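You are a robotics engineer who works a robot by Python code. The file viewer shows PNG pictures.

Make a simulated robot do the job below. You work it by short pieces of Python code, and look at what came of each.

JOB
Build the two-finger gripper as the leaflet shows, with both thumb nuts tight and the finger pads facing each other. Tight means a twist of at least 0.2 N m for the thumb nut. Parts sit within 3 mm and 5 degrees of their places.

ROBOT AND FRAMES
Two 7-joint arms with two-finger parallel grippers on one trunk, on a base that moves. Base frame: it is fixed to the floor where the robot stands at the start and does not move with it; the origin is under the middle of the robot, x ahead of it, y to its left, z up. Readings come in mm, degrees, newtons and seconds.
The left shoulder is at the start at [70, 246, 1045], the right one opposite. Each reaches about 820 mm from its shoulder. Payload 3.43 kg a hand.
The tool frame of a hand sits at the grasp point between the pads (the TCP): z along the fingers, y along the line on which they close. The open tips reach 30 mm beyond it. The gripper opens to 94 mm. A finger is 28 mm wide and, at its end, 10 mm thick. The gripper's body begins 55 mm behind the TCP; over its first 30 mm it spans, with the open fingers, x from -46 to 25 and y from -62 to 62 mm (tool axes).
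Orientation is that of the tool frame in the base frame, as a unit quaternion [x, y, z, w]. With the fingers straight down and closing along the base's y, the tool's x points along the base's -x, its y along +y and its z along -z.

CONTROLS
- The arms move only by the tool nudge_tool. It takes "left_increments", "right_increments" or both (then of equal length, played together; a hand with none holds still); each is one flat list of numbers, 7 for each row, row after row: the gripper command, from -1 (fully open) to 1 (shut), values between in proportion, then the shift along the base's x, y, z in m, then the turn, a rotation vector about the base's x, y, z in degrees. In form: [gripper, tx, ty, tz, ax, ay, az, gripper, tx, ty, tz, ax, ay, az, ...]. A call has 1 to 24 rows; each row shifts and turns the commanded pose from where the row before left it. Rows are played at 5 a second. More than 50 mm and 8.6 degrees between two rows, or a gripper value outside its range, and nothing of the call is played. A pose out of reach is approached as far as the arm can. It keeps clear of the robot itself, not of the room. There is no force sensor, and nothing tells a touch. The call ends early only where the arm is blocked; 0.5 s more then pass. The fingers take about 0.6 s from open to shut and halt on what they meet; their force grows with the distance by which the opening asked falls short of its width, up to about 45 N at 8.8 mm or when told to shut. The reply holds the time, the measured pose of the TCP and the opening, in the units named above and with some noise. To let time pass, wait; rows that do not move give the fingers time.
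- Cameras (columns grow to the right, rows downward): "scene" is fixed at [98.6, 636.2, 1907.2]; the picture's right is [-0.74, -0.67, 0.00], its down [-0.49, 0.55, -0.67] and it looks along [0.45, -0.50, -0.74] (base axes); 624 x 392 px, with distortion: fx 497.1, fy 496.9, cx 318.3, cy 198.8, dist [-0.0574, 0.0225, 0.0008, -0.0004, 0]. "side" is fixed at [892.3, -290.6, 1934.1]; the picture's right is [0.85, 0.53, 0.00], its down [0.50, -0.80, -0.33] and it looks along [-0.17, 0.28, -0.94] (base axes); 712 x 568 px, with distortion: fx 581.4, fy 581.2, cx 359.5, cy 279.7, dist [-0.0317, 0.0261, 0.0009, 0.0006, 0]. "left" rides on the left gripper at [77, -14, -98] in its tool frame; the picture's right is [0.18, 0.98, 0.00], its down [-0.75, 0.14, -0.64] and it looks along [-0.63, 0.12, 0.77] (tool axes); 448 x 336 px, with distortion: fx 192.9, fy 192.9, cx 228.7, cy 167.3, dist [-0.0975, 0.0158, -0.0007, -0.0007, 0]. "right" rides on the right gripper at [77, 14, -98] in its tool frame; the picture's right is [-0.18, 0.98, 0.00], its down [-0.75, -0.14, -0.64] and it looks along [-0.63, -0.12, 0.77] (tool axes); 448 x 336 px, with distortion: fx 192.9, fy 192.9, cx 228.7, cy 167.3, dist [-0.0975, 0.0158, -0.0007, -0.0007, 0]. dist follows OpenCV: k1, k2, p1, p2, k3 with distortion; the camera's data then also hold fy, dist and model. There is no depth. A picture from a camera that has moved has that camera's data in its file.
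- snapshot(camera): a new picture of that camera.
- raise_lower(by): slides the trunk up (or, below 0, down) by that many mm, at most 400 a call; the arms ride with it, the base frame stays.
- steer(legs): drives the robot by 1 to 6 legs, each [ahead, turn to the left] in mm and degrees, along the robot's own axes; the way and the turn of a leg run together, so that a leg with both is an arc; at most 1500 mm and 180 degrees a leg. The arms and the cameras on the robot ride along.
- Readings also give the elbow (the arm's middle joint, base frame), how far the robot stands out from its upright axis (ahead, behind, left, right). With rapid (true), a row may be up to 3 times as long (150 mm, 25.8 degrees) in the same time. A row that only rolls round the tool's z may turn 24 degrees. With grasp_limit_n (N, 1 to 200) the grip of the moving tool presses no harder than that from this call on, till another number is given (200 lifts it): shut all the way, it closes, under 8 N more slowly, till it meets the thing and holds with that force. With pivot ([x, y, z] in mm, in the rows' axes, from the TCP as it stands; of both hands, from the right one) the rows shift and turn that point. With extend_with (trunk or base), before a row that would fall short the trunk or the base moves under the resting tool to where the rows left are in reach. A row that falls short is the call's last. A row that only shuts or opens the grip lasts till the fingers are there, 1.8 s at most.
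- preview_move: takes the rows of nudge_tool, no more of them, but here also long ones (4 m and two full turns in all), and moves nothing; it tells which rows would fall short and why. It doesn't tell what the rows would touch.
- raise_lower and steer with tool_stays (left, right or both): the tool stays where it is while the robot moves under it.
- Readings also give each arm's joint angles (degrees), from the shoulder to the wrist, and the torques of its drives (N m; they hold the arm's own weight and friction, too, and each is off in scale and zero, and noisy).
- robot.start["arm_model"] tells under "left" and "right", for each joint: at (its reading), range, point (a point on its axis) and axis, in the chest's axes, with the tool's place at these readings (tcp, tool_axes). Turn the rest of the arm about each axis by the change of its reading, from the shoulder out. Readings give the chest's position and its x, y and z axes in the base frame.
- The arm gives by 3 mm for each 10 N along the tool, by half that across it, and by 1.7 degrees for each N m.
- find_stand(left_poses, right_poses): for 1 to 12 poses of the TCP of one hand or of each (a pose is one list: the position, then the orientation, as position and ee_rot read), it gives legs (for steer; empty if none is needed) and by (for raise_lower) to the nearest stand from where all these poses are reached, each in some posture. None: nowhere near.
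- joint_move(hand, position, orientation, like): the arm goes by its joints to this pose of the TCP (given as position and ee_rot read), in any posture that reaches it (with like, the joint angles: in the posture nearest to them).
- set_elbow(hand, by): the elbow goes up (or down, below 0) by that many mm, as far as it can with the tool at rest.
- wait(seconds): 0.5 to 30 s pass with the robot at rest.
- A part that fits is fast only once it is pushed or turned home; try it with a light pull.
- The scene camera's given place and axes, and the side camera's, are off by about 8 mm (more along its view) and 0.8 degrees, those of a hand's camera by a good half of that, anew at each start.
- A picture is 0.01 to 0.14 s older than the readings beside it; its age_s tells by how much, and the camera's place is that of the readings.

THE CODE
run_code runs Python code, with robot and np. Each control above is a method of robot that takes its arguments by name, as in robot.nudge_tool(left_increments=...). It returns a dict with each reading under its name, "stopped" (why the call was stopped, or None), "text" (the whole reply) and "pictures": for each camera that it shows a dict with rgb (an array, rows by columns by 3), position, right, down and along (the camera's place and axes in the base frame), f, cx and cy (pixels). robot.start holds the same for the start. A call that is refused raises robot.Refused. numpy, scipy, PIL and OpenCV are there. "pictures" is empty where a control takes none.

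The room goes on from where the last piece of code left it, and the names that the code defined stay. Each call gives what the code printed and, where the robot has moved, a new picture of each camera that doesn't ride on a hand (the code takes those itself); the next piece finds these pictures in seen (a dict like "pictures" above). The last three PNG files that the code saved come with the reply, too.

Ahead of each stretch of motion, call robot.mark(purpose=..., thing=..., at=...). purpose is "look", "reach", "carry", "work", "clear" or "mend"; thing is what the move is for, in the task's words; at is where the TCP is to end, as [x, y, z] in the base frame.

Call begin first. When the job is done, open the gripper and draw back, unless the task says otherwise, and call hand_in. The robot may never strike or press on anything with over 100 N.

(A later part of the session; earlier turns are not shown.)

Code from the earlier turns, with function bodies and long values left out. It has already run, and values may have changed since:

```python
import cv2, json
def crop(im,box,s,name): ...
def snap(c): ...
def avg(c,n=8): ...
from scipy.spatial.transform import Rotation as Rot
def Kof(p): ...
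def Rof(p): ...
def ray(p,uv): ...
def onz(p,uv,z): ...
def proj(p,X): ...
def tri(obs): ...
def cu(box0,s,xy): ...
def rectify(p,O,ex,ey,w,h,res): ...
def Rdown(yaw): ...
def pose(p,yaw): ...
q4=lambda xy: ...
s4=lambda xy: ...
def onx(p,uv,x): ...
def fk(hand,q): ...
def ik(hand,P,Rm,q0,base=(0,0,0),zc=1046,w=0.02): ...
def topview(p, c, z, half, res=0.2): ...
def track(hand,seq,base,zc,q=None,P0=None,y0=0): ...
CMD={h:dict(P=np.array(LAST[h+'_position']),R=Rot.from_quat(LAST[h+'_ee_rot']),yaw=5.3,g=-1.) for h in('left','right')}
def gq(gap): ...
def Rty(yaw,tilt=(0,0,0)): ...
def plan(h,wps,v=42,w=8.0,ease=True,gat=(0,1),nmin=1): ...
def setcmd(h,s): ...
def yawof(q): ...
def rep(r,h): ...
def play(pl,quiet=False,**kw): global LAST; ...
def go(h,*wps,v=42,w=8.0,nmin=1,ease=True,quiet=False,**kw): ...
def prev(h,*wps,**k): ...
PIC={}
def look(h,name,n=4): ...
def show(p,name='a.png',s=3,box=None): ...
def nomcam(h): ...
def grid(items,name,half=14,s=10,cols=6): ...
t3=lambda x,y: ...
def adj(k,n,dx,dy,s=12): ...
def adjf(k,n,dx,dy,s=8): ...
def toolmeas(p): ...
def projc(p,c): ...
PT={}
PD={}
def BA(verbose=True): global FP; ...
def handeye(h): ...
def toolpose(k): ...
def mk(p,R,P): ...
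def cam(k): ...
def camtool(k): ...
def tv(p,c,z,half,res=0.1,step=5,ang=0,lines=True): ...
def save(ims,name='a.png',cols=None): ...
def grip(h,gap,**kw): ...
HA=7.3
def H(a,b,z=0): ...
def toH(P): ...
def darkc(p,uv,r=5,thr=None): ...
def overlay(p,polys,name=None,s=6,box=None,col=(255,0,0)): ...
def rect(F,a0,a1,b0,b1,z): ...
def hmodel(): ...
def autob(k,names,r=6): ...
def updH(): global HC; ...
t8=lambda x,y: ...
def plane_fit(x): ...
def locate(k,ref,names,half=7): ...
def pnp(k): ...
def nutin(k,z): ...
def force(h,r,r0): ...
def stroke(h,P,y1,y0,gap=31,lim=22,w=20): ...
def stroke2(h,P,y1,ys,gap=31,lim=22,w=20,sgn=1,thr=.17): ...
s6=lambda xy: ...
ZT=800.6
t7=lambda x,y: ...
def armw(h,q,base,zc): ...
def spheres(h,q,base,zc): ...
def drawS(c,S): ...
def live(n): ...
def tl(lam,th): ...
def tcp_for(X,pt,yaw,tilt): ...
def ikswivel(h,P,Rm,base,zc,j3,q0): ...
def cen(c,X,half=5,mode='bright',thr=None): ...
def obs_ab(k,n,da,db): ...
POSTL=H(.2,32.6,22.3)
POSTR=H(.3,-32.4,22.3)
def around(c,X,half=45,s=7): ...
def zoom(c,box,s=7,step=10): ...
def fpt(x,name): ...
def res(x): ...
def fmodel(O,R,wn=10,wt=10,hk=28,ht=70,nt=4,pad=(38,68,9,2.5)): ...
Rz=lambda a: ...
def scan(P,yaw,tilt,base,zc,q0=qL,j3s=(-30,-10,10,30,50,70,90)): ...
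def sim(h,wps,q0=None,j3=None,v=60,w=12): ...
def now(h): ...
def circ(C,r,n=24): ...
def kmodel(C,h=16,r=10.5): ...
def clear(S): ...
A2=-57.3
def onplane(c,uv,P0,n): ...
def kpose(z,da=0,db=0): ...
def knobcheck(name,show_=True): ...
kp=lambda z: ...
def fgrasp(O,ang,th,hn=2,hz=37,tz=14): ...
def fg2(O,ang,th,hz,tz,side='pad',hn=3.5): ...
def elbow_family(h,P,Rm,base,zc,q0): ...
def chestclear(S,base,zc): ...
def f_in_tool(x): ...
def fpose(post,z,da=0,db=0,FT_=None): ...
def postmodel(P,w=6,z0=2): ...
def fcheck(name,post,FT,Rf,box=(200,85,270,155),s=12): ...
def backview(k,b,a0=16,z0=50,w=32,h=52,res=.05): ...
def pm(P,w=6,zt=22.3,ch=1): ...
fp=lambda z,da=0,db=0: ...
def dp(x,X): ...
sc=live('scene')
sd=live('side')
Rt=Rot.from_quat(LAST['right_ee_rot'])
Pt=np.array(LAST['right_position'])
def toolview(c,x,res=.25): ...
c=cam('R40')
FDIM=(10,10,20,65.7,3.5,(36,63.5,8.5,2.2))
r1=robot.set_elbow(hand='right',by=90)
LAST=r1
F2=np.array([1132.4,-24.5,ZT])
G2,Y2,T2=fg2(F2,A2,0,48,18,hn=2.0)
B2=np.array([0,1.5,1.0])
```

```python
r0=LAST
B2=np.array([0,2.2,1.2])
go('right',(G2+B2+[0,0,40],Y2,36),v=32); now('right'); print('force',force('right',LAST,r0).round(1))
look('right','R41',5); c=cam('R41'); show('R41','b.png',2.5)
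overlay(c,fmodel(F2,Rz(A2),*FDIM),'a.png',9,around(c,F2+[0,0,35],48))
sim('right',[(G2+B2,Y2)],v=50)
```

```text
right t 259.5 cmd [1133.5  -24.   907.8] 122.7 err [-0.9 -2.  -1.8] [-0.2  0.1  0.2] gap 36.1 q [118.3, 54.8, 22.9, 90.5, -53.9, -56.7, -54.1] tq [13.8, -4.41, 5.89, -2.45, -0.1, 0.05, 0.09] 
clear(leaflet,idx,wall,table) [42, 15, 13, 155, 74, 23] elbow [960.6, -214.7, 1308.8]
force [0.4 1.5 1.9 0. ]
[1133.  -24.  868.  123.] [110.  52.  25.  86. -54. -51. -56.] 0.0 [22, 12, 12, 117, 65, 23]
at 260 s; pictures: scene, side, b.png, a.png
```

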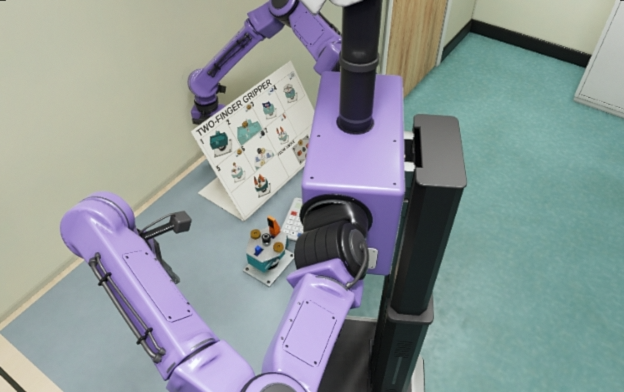

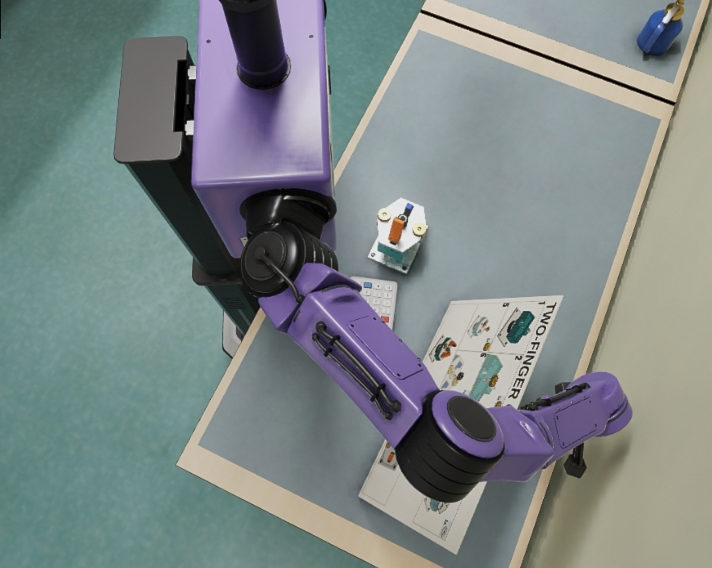

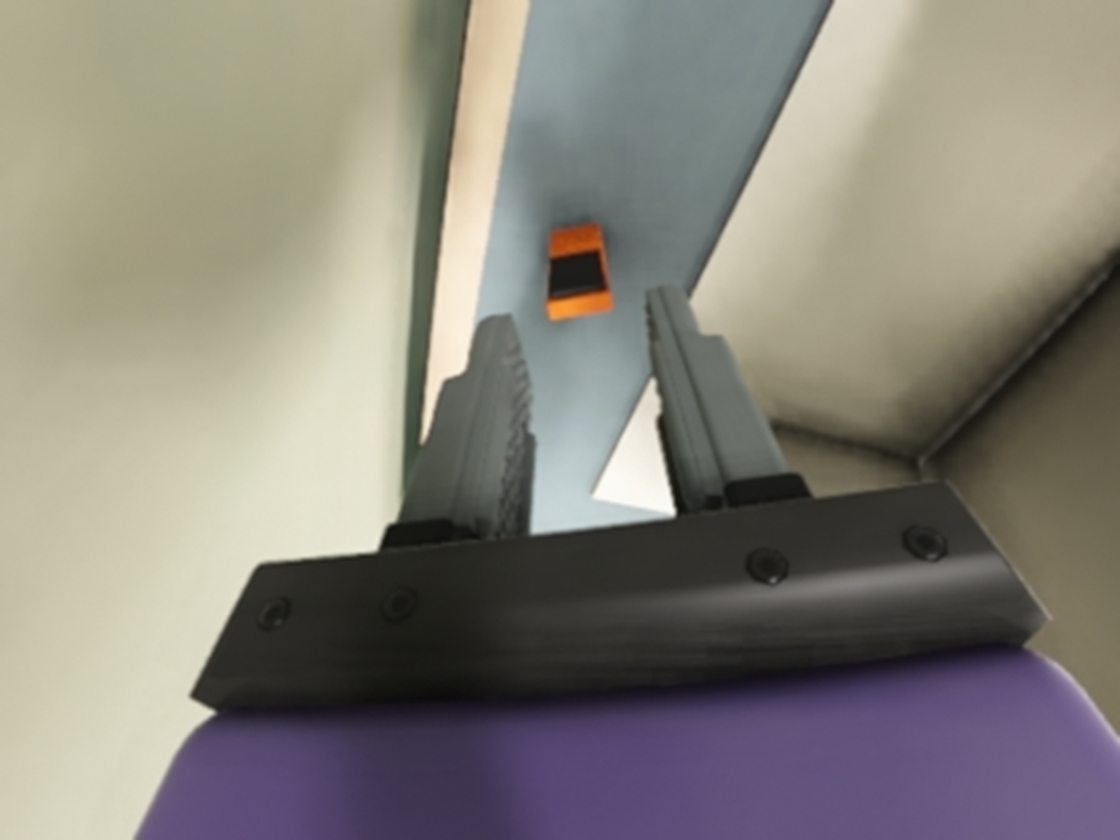

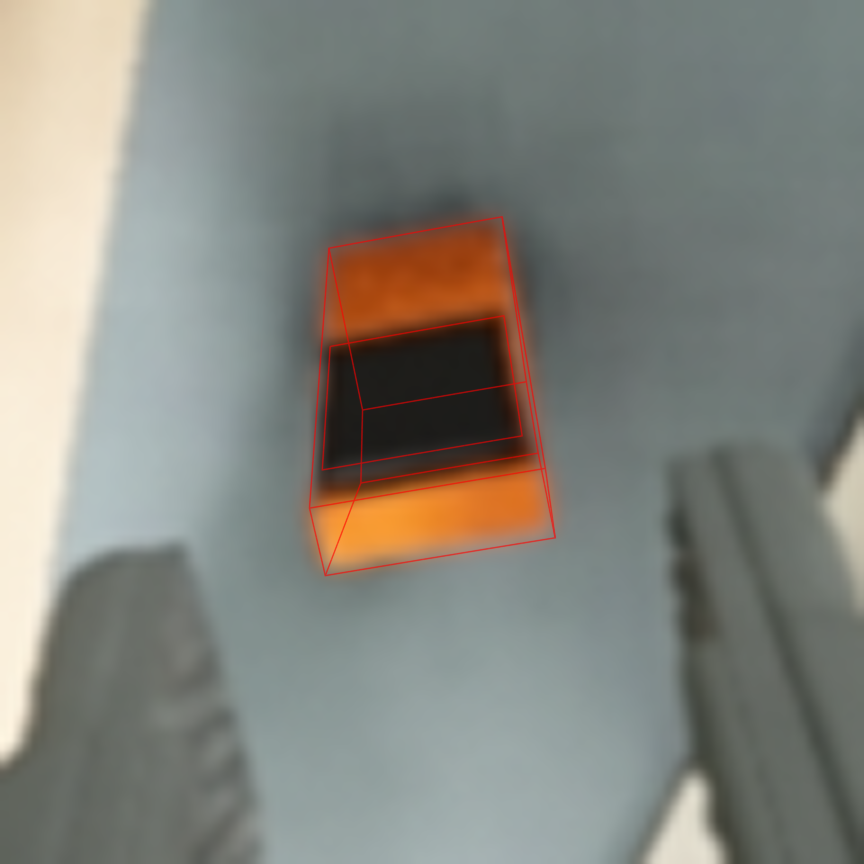

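```python
r0=LAST
B2=np.array([.5,2.1,1.5])
go('right',(G2+B2,Y2,30),v=20); now('right'); print('force',force('right',LAST,r0).round(1))
look('right','R42',4)
grip('right',0,grasp_limit_n=45)
look('right','R43',5)
M=fmodel(F2,Rz(A2),*FDIM)
save([overlay(cam(k),M,None,9,(190,85,280,180)) for k in ('R42','R43')],'a.png')
for k in ('R42','R43'):
    Rt,Pt=toolpose(k); print(Rt.inv().apply(F2-Pt).round(2))
```

```text
right t 260.5 cmd [1134.   -24.1  868.1] 122.7 err [-1.  -2.  -0.5] [-0.   0.2  0.2] gap 30.4 q [110.8, 52.7, 24.9, 86.7, -54.8, -51.8, -56.2] tq [15.01, -3.19, 5.86, -2.16, -0.1, 0.07, 0.19] 
clear(leaflet,idx,wall,table) [22, 12, 13, 117, 65, 23] elbow [962.3, -203.8, 1288.7]
force [ 0.7  0.4 -2.2  0.1]
right t 261.1 cmd [1134.   -24.1  868.1] 122.7 err [-1.  -1.9 -0.5] [-0.   0.2  0.2] gap 20.7 q [110.9, 52.7, 24.9, 86.7, -54.9, -51.7, -56.2] tq [14.09, -3.59, 5.71, -2.49, -0.02, -0.01, 0.14] 
[-0.59 -0.85 66.65]
[-0.54 -0.79 66.65]
at 261 s; pictures: scene, side, a.png
```

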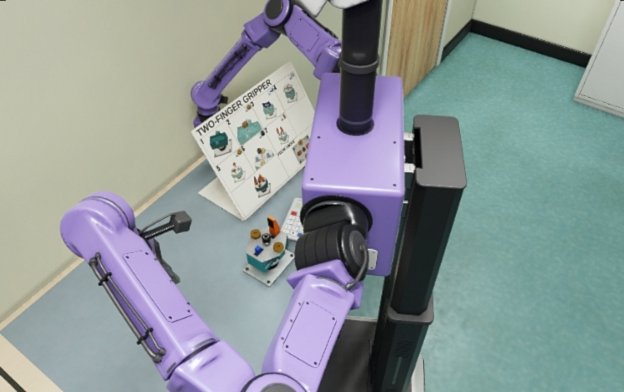

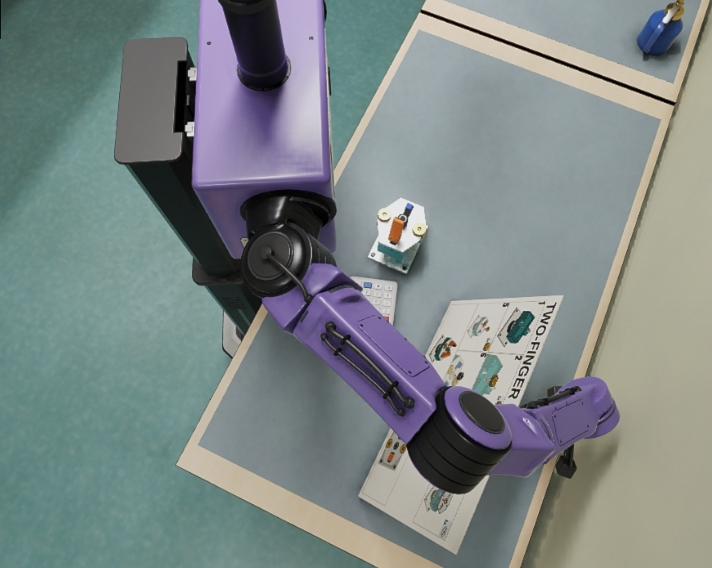

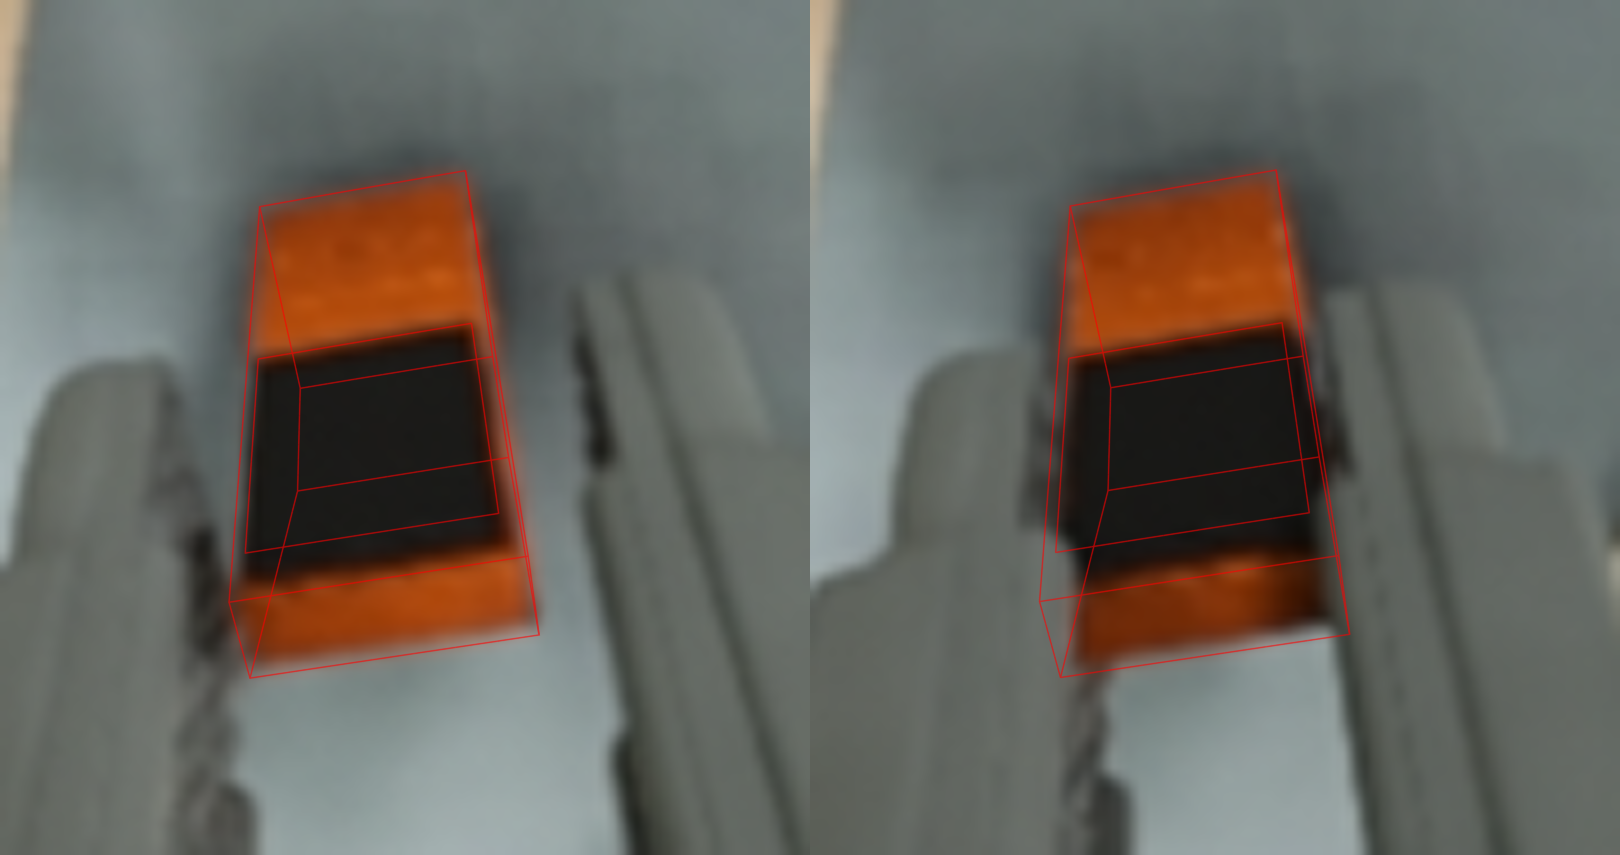

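```python
FT2=np.array([-1.0,0,66.4]); RF2=Rot.from_euler('x',180,degrees=True)
P0=CMD['right']['P'].copy()
W=[(P0+[0,0,60],Y2),(P0+[-2,0,250],Y2),((1095,-5,1165),120),((970,70,1160),112),(fpose(POSTL,72,28,2,FT2),99),(fpose(POSTL,40,0,0,FT2)+[0,2,1],97.3)]
sim('right',W); prev('right',*W,(fpose(POSTL,3,0,0,FT2),97.3))
```

```text
[1134.  -24.  925.  123.] [122.  56.  22.  92. -53. -60. -53.] 0.0 [42, 18, 12, 174, 79, 23]
[1133.  -24.  981.  123.] [133.  58.  20.  95. -50. -68. -50.] 0.0 [31, 18, 12, 231, 93, 23]
[1133.  -24. 1038.  123.] [142.  59.  18.  97. -45. -77. -48.] 0.0 [44, 21, 13, 287, 122, 23]
[1132.  -24. 1095.  123.] [150.  58.  18.  97. -39. -86. -46.] 0.0 [88, 21, 13, 344, 164, 23]
[1112.  -14. 1143.  121.] [158.  56.  17. 100. -33. -91. -40.] 0.0 [127, 21, 31, 387, 196, 23]
[1072.    9. 1164.  119.] [163.  53.  16. 107. -29. -91. -32.] 0.0 [144, 21, 68, 387, 201, 21]
[1023.   38. 1162.  115.] [165.  49.  18. 115. -28. -87. -23.] 0.0 [145, 24, 112, 387, 195, 21]
[ 975.   67. 1160.  112.] [165.  44.  21. 121. -27. -82. -15.] 0.0 [140, 22, 155, 387, 201, 22]
[ 929.   91. 1137.  110.] [162.  38.  25. 127. -28. -73.  -8.] 0.0 [124, 22, 197, 386, 187, 22]
[ 884.  114. 1111.  107.] [159.  31.  30. 131. -30. -64.  -0.] 0.0 [125, 22, 238, 360, 185, 22]
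[ 840.  137. 1085.  105.] [155.  22.  35. 133. -31. -55.   7.] 0.0 [144, 22, 279, 334, 198, 22]
[ 795.  160. 1059.  102.] [152.  12.  40. 133. -32. -46.  15.] 0.0 [175, 22, 315, 308, 223, 22]
[ 750.  183. 1033.  100.] [149.   0.  45. 131. -31. -39.  23.] 0.0 [207, 22, 335, 283, 256, 22]
[710. 185. 995.  97.] [149. -11.  48. 130. -32. -29.  29.] 0.0 [222, 22, 365, 245, 270, 22]
every row is in reach
at 261 s; pictures: scene, side
```

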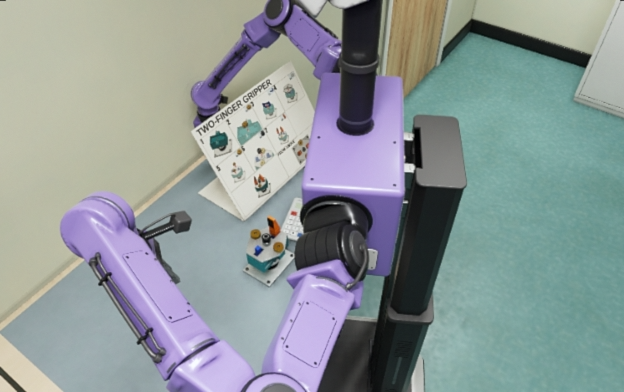

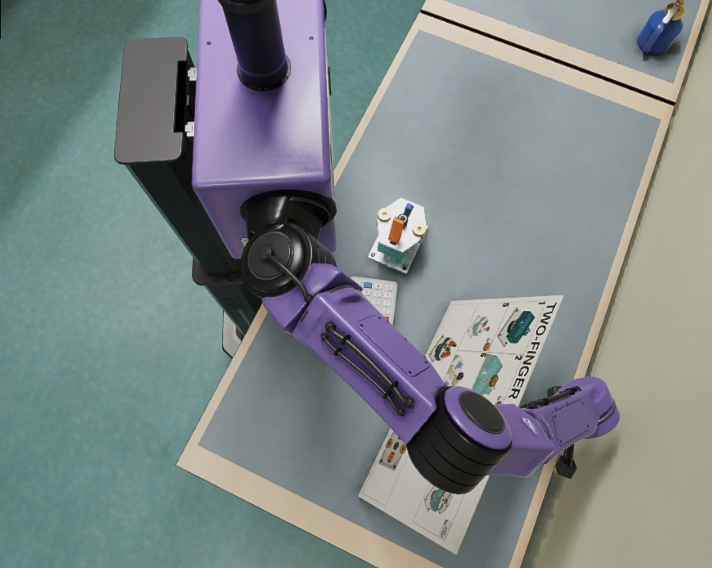

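```python
robot.mark(purpose='carry',thing='finger',at=fpose(POSTL,10,0,0,FT2).round().tolist())
W=[(P0+[0,0,60],Y2),(P0+[-2,0,250],Y2),((1095,-5,1165),120),((970,70,1160),112),(fpose(POSTL,88,24,2,FT2),99),(fpose(POSTL,62,0,0,FT2)+[0,2,1],97.3)]
go('right',*W,v=40); now('right')
look('right','R44',6); c=cam('R44'); show('R44','b.png',3)
save([tv(c,PT[n],PT[n][2],10,.05,step=2,ang=HA) for n in ['studN','studF','blue','red','bFR','bNR']],'a.png',3)
```

```text
right t 265.9 cmd [ 710.4  185.3 1017.3] 97.3 err [-0.3 -1.7  0.4] [-0.2 -0.2 -0.2] gap 20.6 q [145.3, -3.1, 51.3, 131.1, -38.9, -39.1, 38.9] tq [8.72, 4.73, 3.13, -3.01, -0.09, 0.05, 0.19] 
clear(leaflet,idx,wall,table) [232, 22, 332, 267, 278, 22] elbow [809.0, 8.5, 1475.2]
at 266 s; pictures: scene, side, b.png, a.png
```

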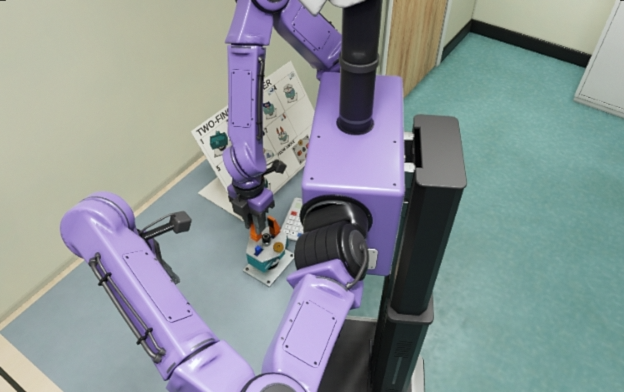

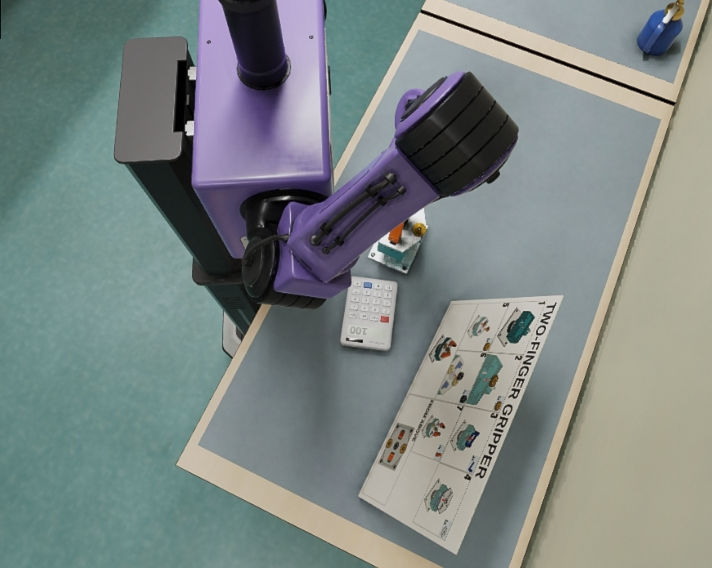

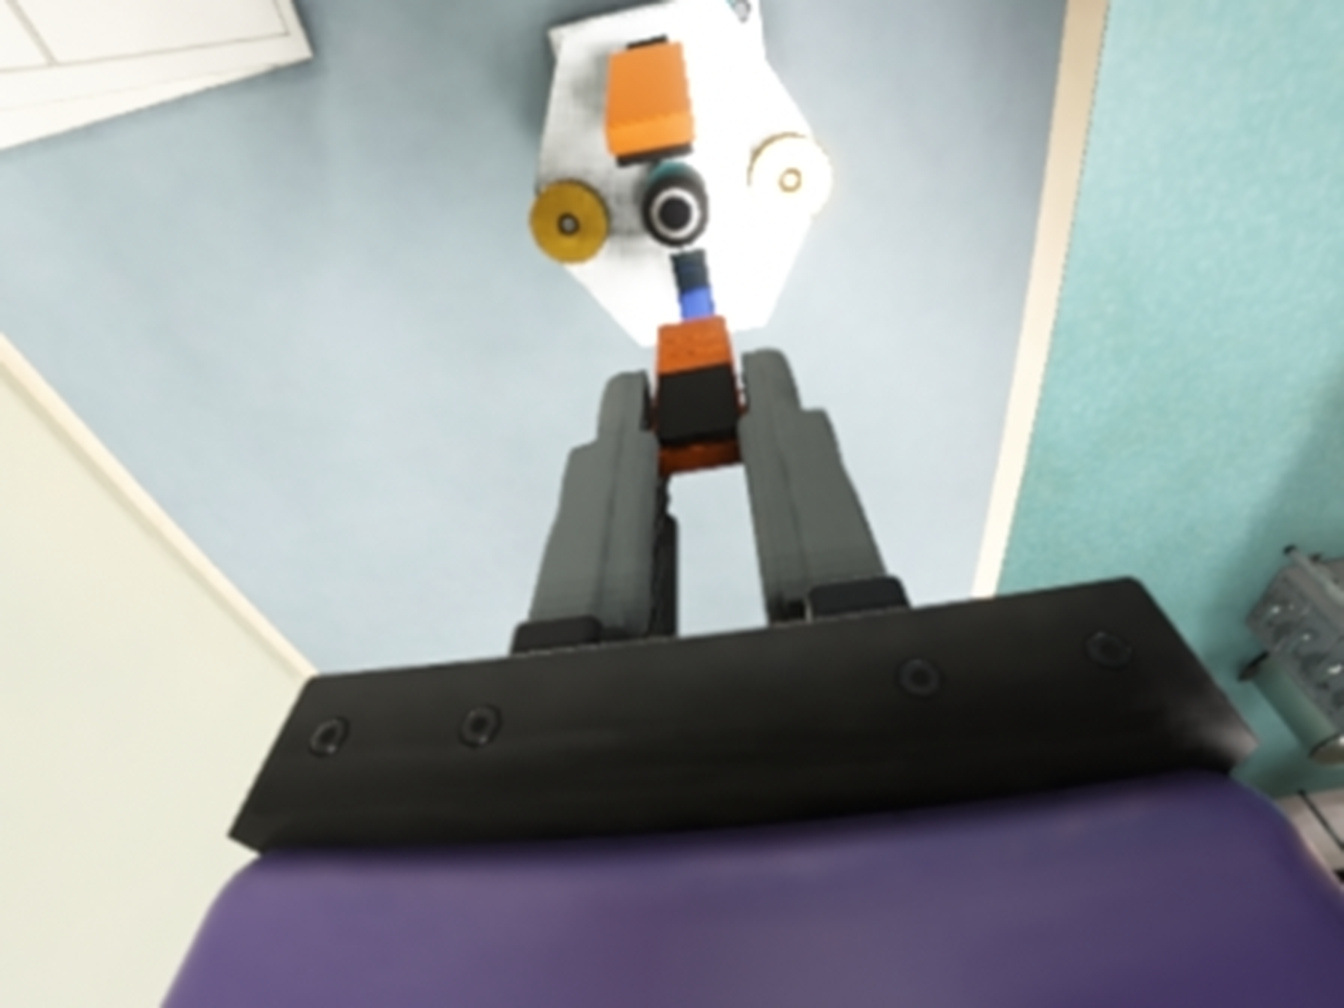

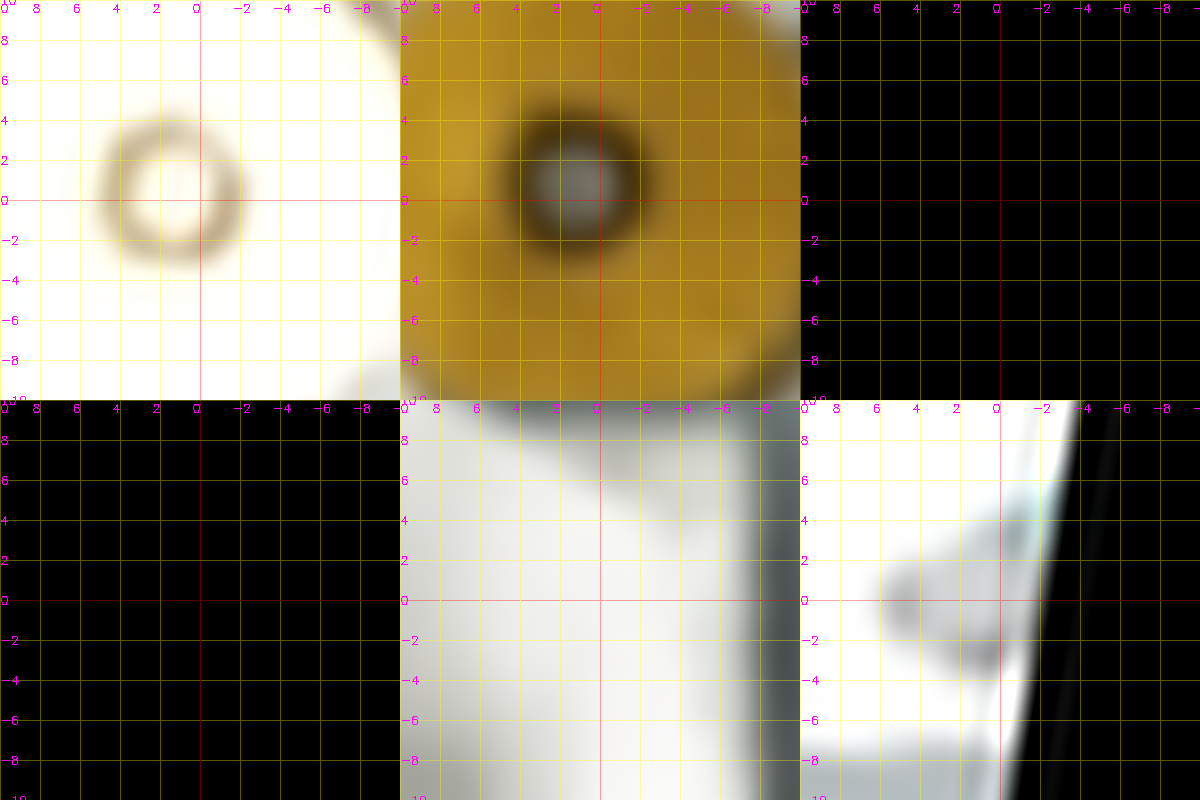

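```python
for n,d in dict(studN=(.4,1.3),studF=(.8,1.1)).items(): obs_ab('R44',n,*d)
pnp('R44');print(PD['R44'].round(2),PIC['R44']['res'])
c=cam('R44'); ct=camtool('R44')
def toolface(k,x,z0=-6,h=80,res=.08):
    im=np.ascontiguousarray(rectify(camtool(k),np.array([x,-16,z0]),np.array([0,1.,0]),np.array([0,0,1.]),32,h,res)); ov=im.copy()
    for y in range(-14,15,2): i=int((y+16)/res); cv2.line(ov,(i,0),(i,im.shape[0]),(255,255,0) if y else (255,0,0),1); cv2.putText(im,str(y),(i-8,12),0,.35,(255,0,255),1)
    for z in range(z0+2,z0+h,2): i=int((z-z0)/res); cv2.line(ov,(0,i),(im.shape[1],i),(255,255,0),1); cv2.putText(im,str(z),(0,i+4),0,.4,(255,0,255),1)
    return cv2.addWeighted(im,.7,ov,.3,0)
save([toolface('R44',9.0),toolface('R31',10.3,-24),toolface('R35',10.3,-24)],'a.png')
save([tv(c,POSTL,POSTL[2],14,.04,step=2,ang=HA),tv(c,POSTR,H(0,0,75.5)[2],14,.04,step=2,ang=HA)],'b.png')
save([overlay(ct,fmodel(FT2,RF2,*FDIM),None,12,(200,95,265,165)),zoom(ct,(200,95,265,165),12,5)],'c.png')
```

```text
[-0.38 -1.07 -0.39 -0.02  0.01  0.01] {'studN': [-0.1, -0.2], 'studF': [0.2, -0.0]}
at 266 s; pictures: a.png, b.png, c.png
```

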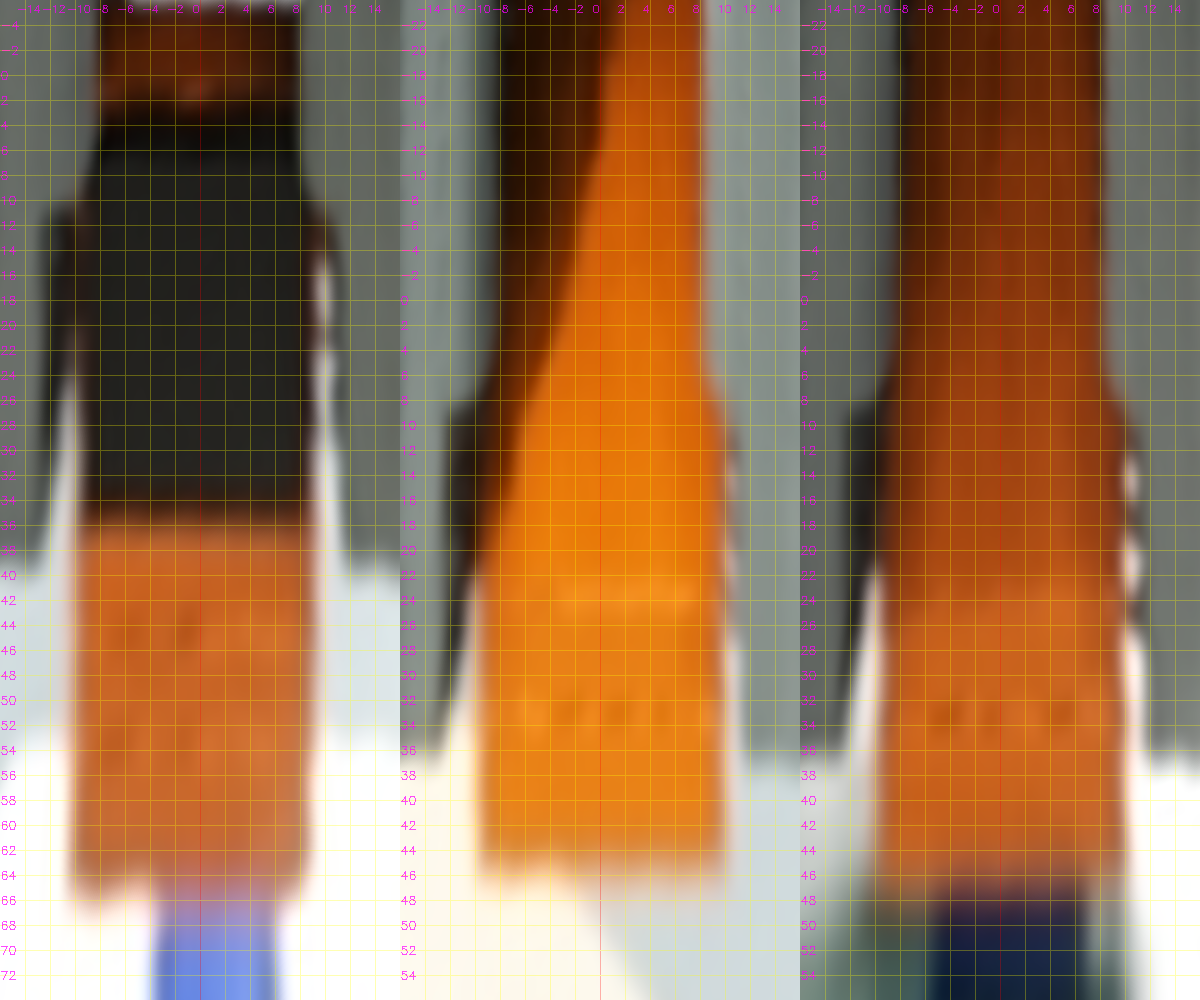

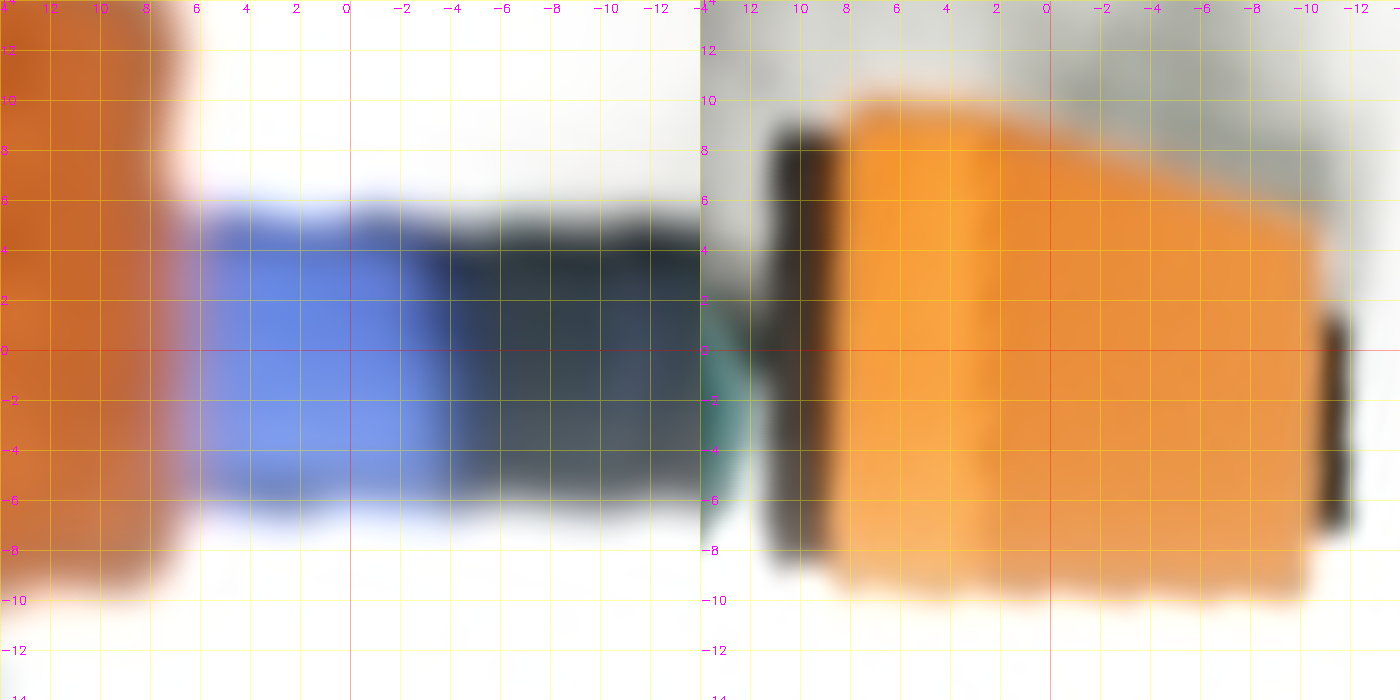

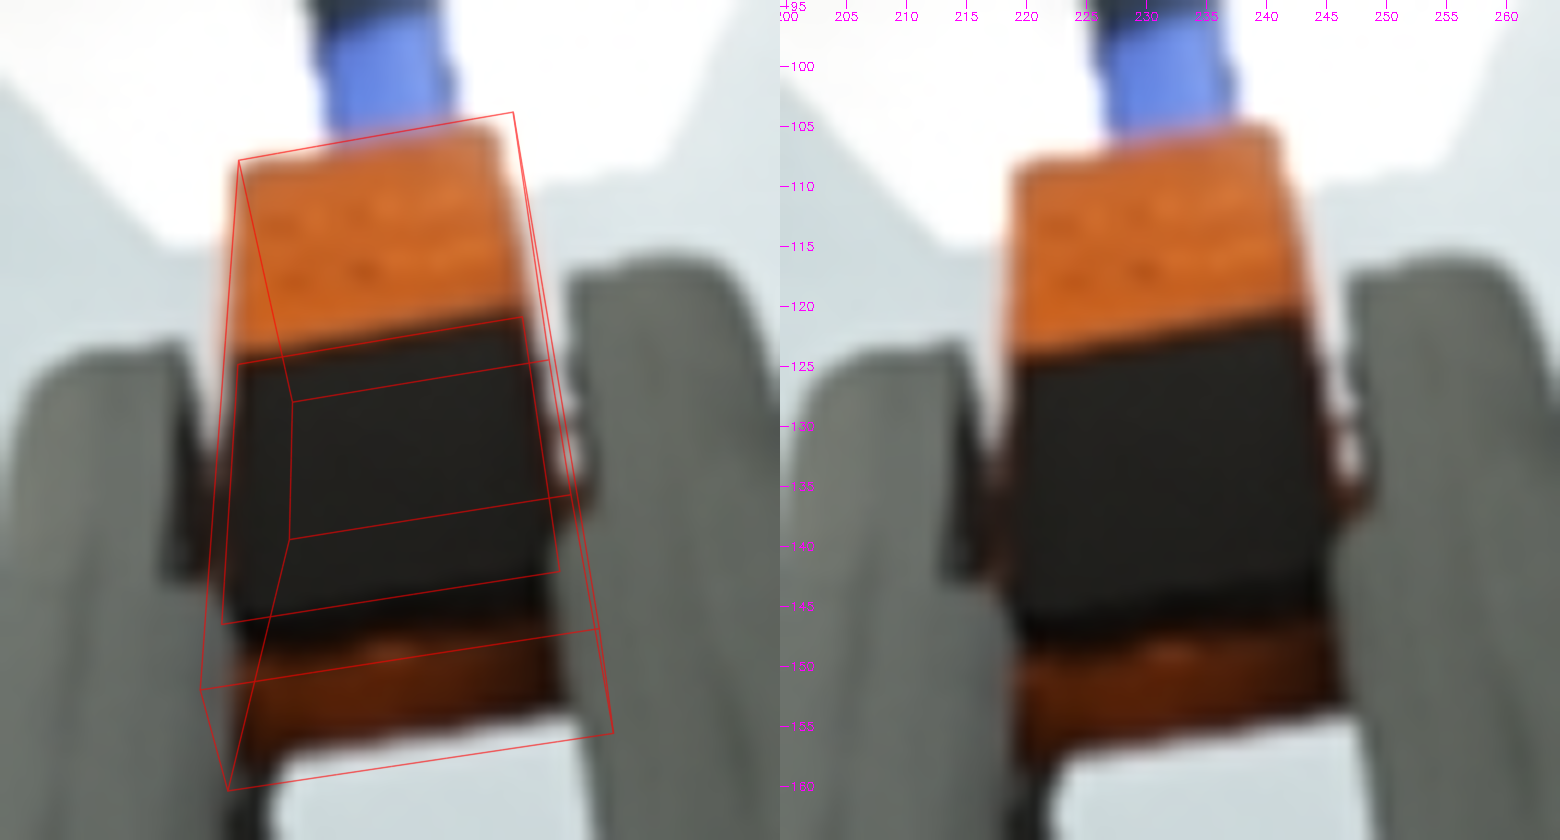

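```python
FDIM=(10,10,21,66,3.8,(36,63.5,8.5,2.2))
ct=camtool('R44'); d=np.array([9.0,-.7,66.0])-ct['position']; Xf=ct['position']+d*(68.2-ct['position'][2])/d[2]; print(Xf.round(2))
FT2=Xf-[10,0,0]; RF2=Rot.from_euler('x',.9,degrees=True)*Rot.from_euler('x',180,degrees=True)
TF=tl(HA,.9); print('finger axis in world',(Rty(97.3,TF)*RF2).apply([0,0,1]).round(4))
POSTL=H(0,33.7,22.3)
R,P=toolpose('R44'); BI=P-CMD['right']['P']; print(BI.round(2))
def fq(z,da=0,db=0): X=toH(POSTL); return tcp_for(H(X[0]+da,X[1]+db,z),FT2,97.3,TF)-BI
r0=LAST
go('right',(fq(28.5),97.3,None,TF),v=12)
print('force',force('right',LAST,r0).round(1))
look('right','R45',6); locate('R45','R44',['studN','studF'],half=6); e=fcheck('R45',POSTL,FT2,RF2,box=(200,75,270,145))
print(PIC['R45']['res'])
```

```text
[ 8.1  -0.83 68.2 ]
finger axis in world [0. 0. 1.]
[-1.09 -1.65 -0.18]
right t 267.1 cmd [711.5 185.1 984.8] 97.3 err [-1.5 -0.4 -0.4] [-0.2 -0.3 -0. ] gap 20.6 q [142.3, -8.4, 47.7, 129.7, -43.4, -32.3, 39.0] tq [9.44, 5.11, 2.63, -2.78, -0.07, 0.04, 0.18] 
force [-0.2  0.8 -1.3  0. ]
R45 finger base - post [-0.47  0.43 27.9 ] rot err (H) [-0.18 -0.37 -0.03] true-cmd [-2.07 -1.12 -0.77]
{'studN': [-0.2, -0.0], 'studF': [0.1, -0.1]}
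at 267 s; pictures: scene, side, a.png
```

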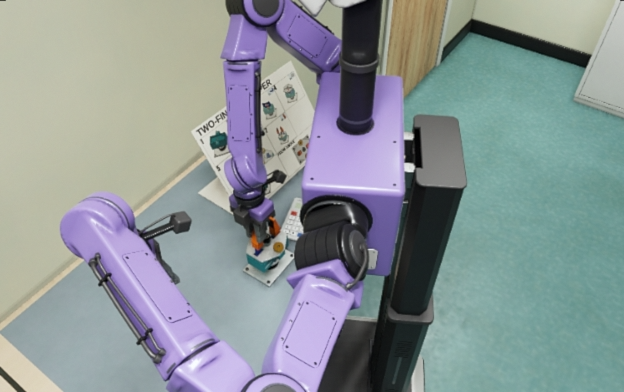

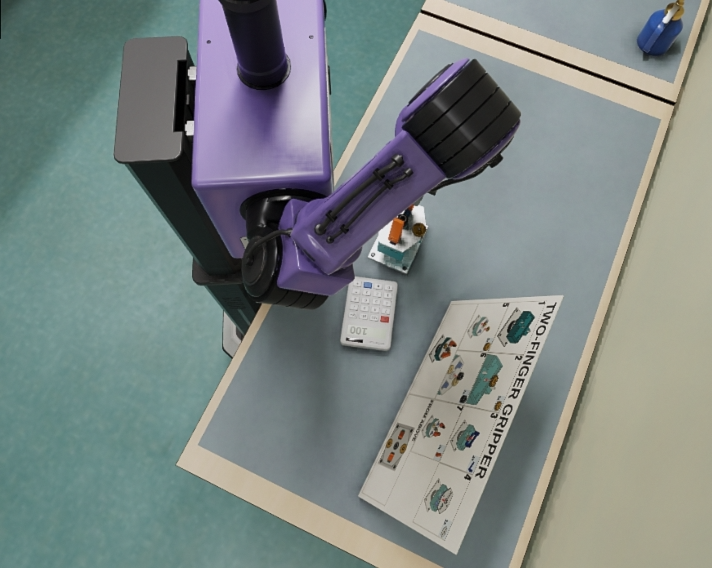

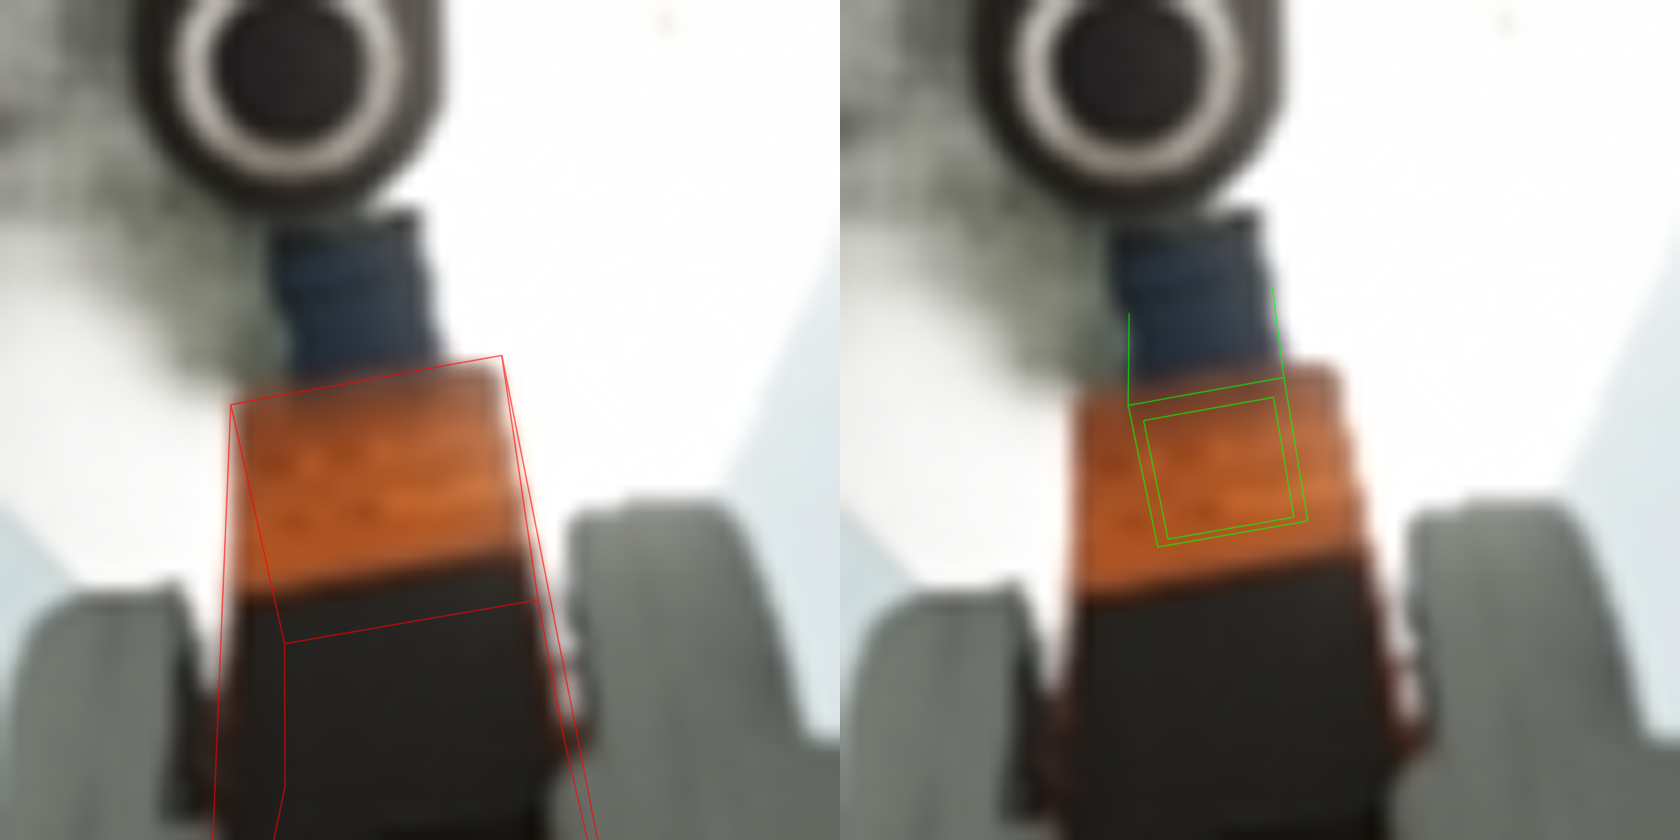

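```python
robot.mark(purpose='work',thing='finger',at=fq(10).round().tolist())
r0=LAST
go('right',(fq(25.5,.5,-.55),97.3),(fq(20.3,.5,-.55),97.3),v=2.6,ease=False)
print('force',force('right',LAST,r0).round(1))
look('right','R46',6); locate('R46','R44',['studN','studF'],half=6); e=fcheck('R46',POSTL,FT2,RF2,box=(200,75,270,145))
```

```text
right t 268.4 cmd [712.1 184.6 976.6] 97.3 err [-0.8 -0.3 -1.3] [-0.2 -0.2 -0.1] gap 20.6 q [141.6, -9.9, 46.7, 129.4, -44.6, -30.4, 39.1] tq [9.19, 5.29, 2.67, -2.91, 0.04, -0.11, 0.13] 
force [ 0.6  0.6 -1.4 -0. ]
R46 finger base - post [ 0.31 -0.44 18.61] rot err (H) [-0.19 -0.22 -0.04] true-cmd [-1.58 -1.38 -1.86]
at 268 s; pictures: scene, side, a.png
```

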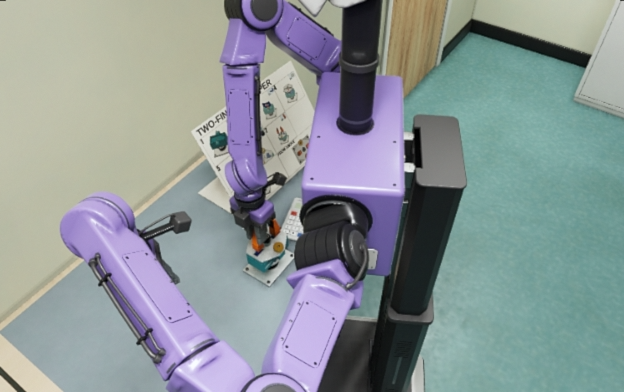

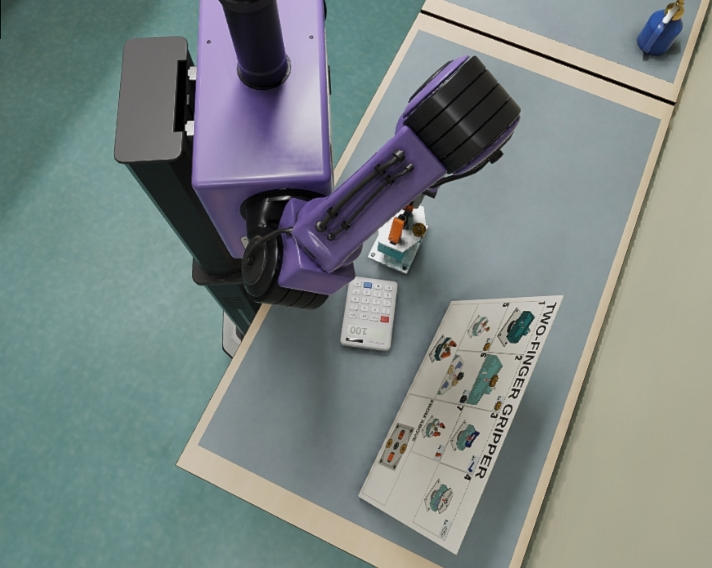

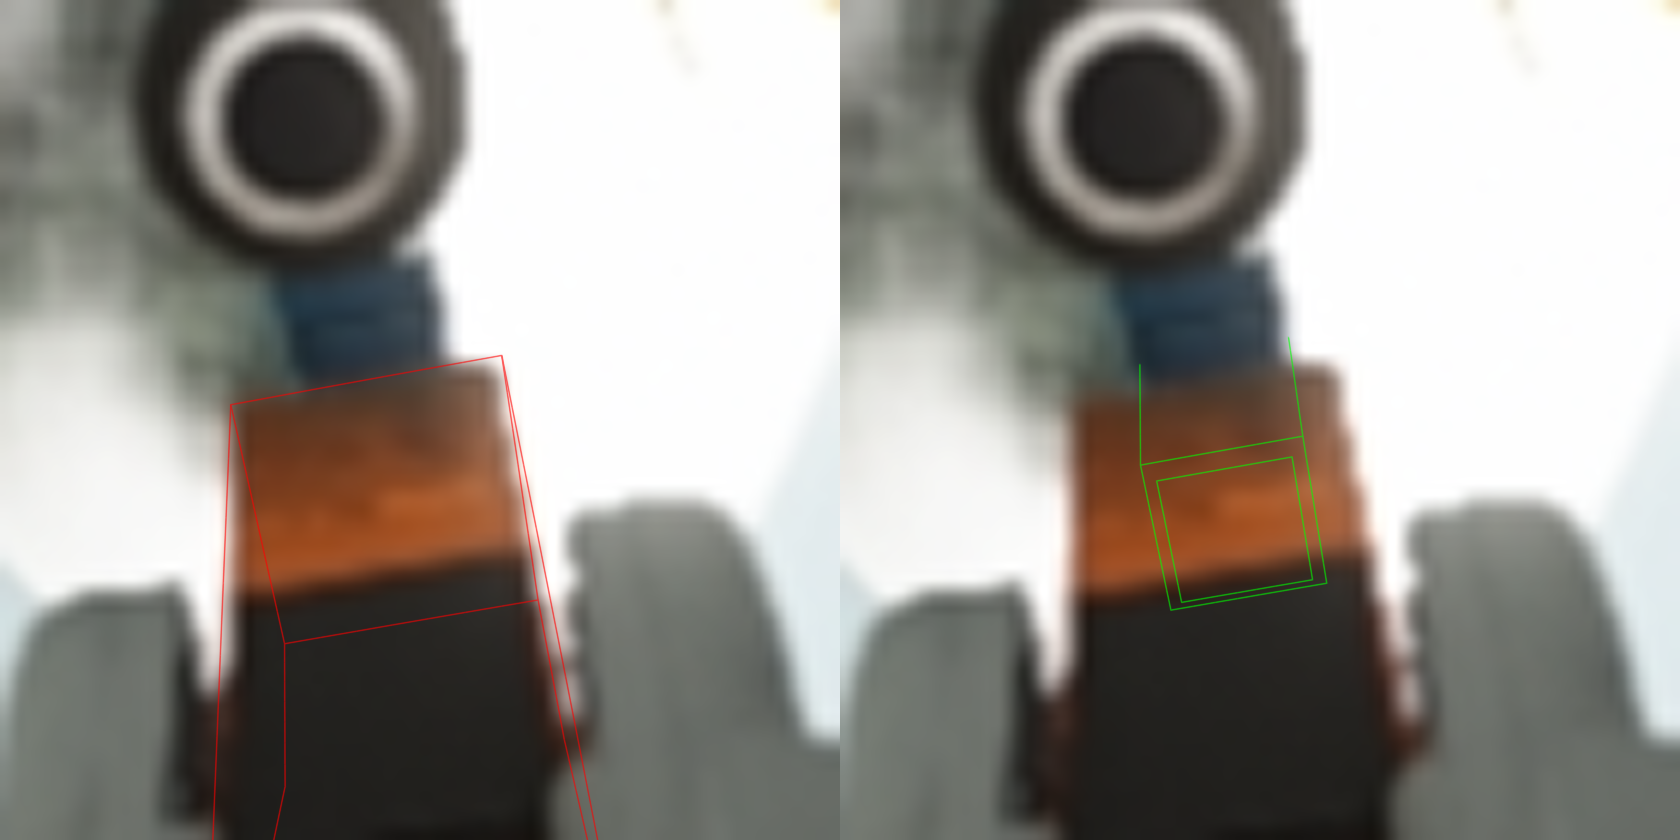

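```python
go('right',(fq(4.5,.5,-.9),97.3),v=4)
print('force',force('right',LAST,r0).round(1))
look('right','R47',6); locate('R47','R44',['studN','studF'],half=6); e=fcheck('R47',POSTL,FT2,RF2,box=(200,75,270,145))
if e[2]<11.5:
    go('right',(fq(14.3,.5,-.9),97.3),v=5)
    print('force',force('right',LAST,r0).round(1))
    look('right','R48',6); locate('R48','R44',['studN','studF'],half=6); e=fcheck('R48',POSTL,FT2,RF2,box=(200,75,270,145))
    show('R48','b.png',3)
```

```text
right t 269.7 cmd [712.1 184.3 960.8] 97.3 err [-1.6 -1.8  5.5] [-0.1 -0.4 -0.2] gap 20.6 q [140.1, -11.4, 45.8, 128.7, -47.2, -29.1, 40.8] tq [6.3, 2.67, 0.59, -0.55, 0.0, -0.12, 0.15] 
force [ 0.7  1.3 14.1 -0. ]
R47 finger base - post [-0.09 -0.42  8.85] rot err (H) [-0.15 -0.42 -0.16] true-cmd [-2.26 -1.13  4.18]
right t 270.6 cmd [712.1 184.3 970.6] 97.3 err [-0.8 -1.3 -0. ] [-0.  -0.3 -0.1] gap 20.6 q [140.6, -10.5, 46.3, 129.1, -46.4, -29.9, 40.5] tq [9.94, 5.95, 3.11, -2.27, 0.08, -0.09, 0.17] 
force [ 1.7  1.3 -5.3 -0. ]
R48 finger base - post [ 0.15 -0.04 13.23] rot err (H) [-0.07 -0.28 -0.11] true-cmd [-1.89 -0.8  -1.24]
at 271 s; pictures: scene, side, a.png, b.png
```

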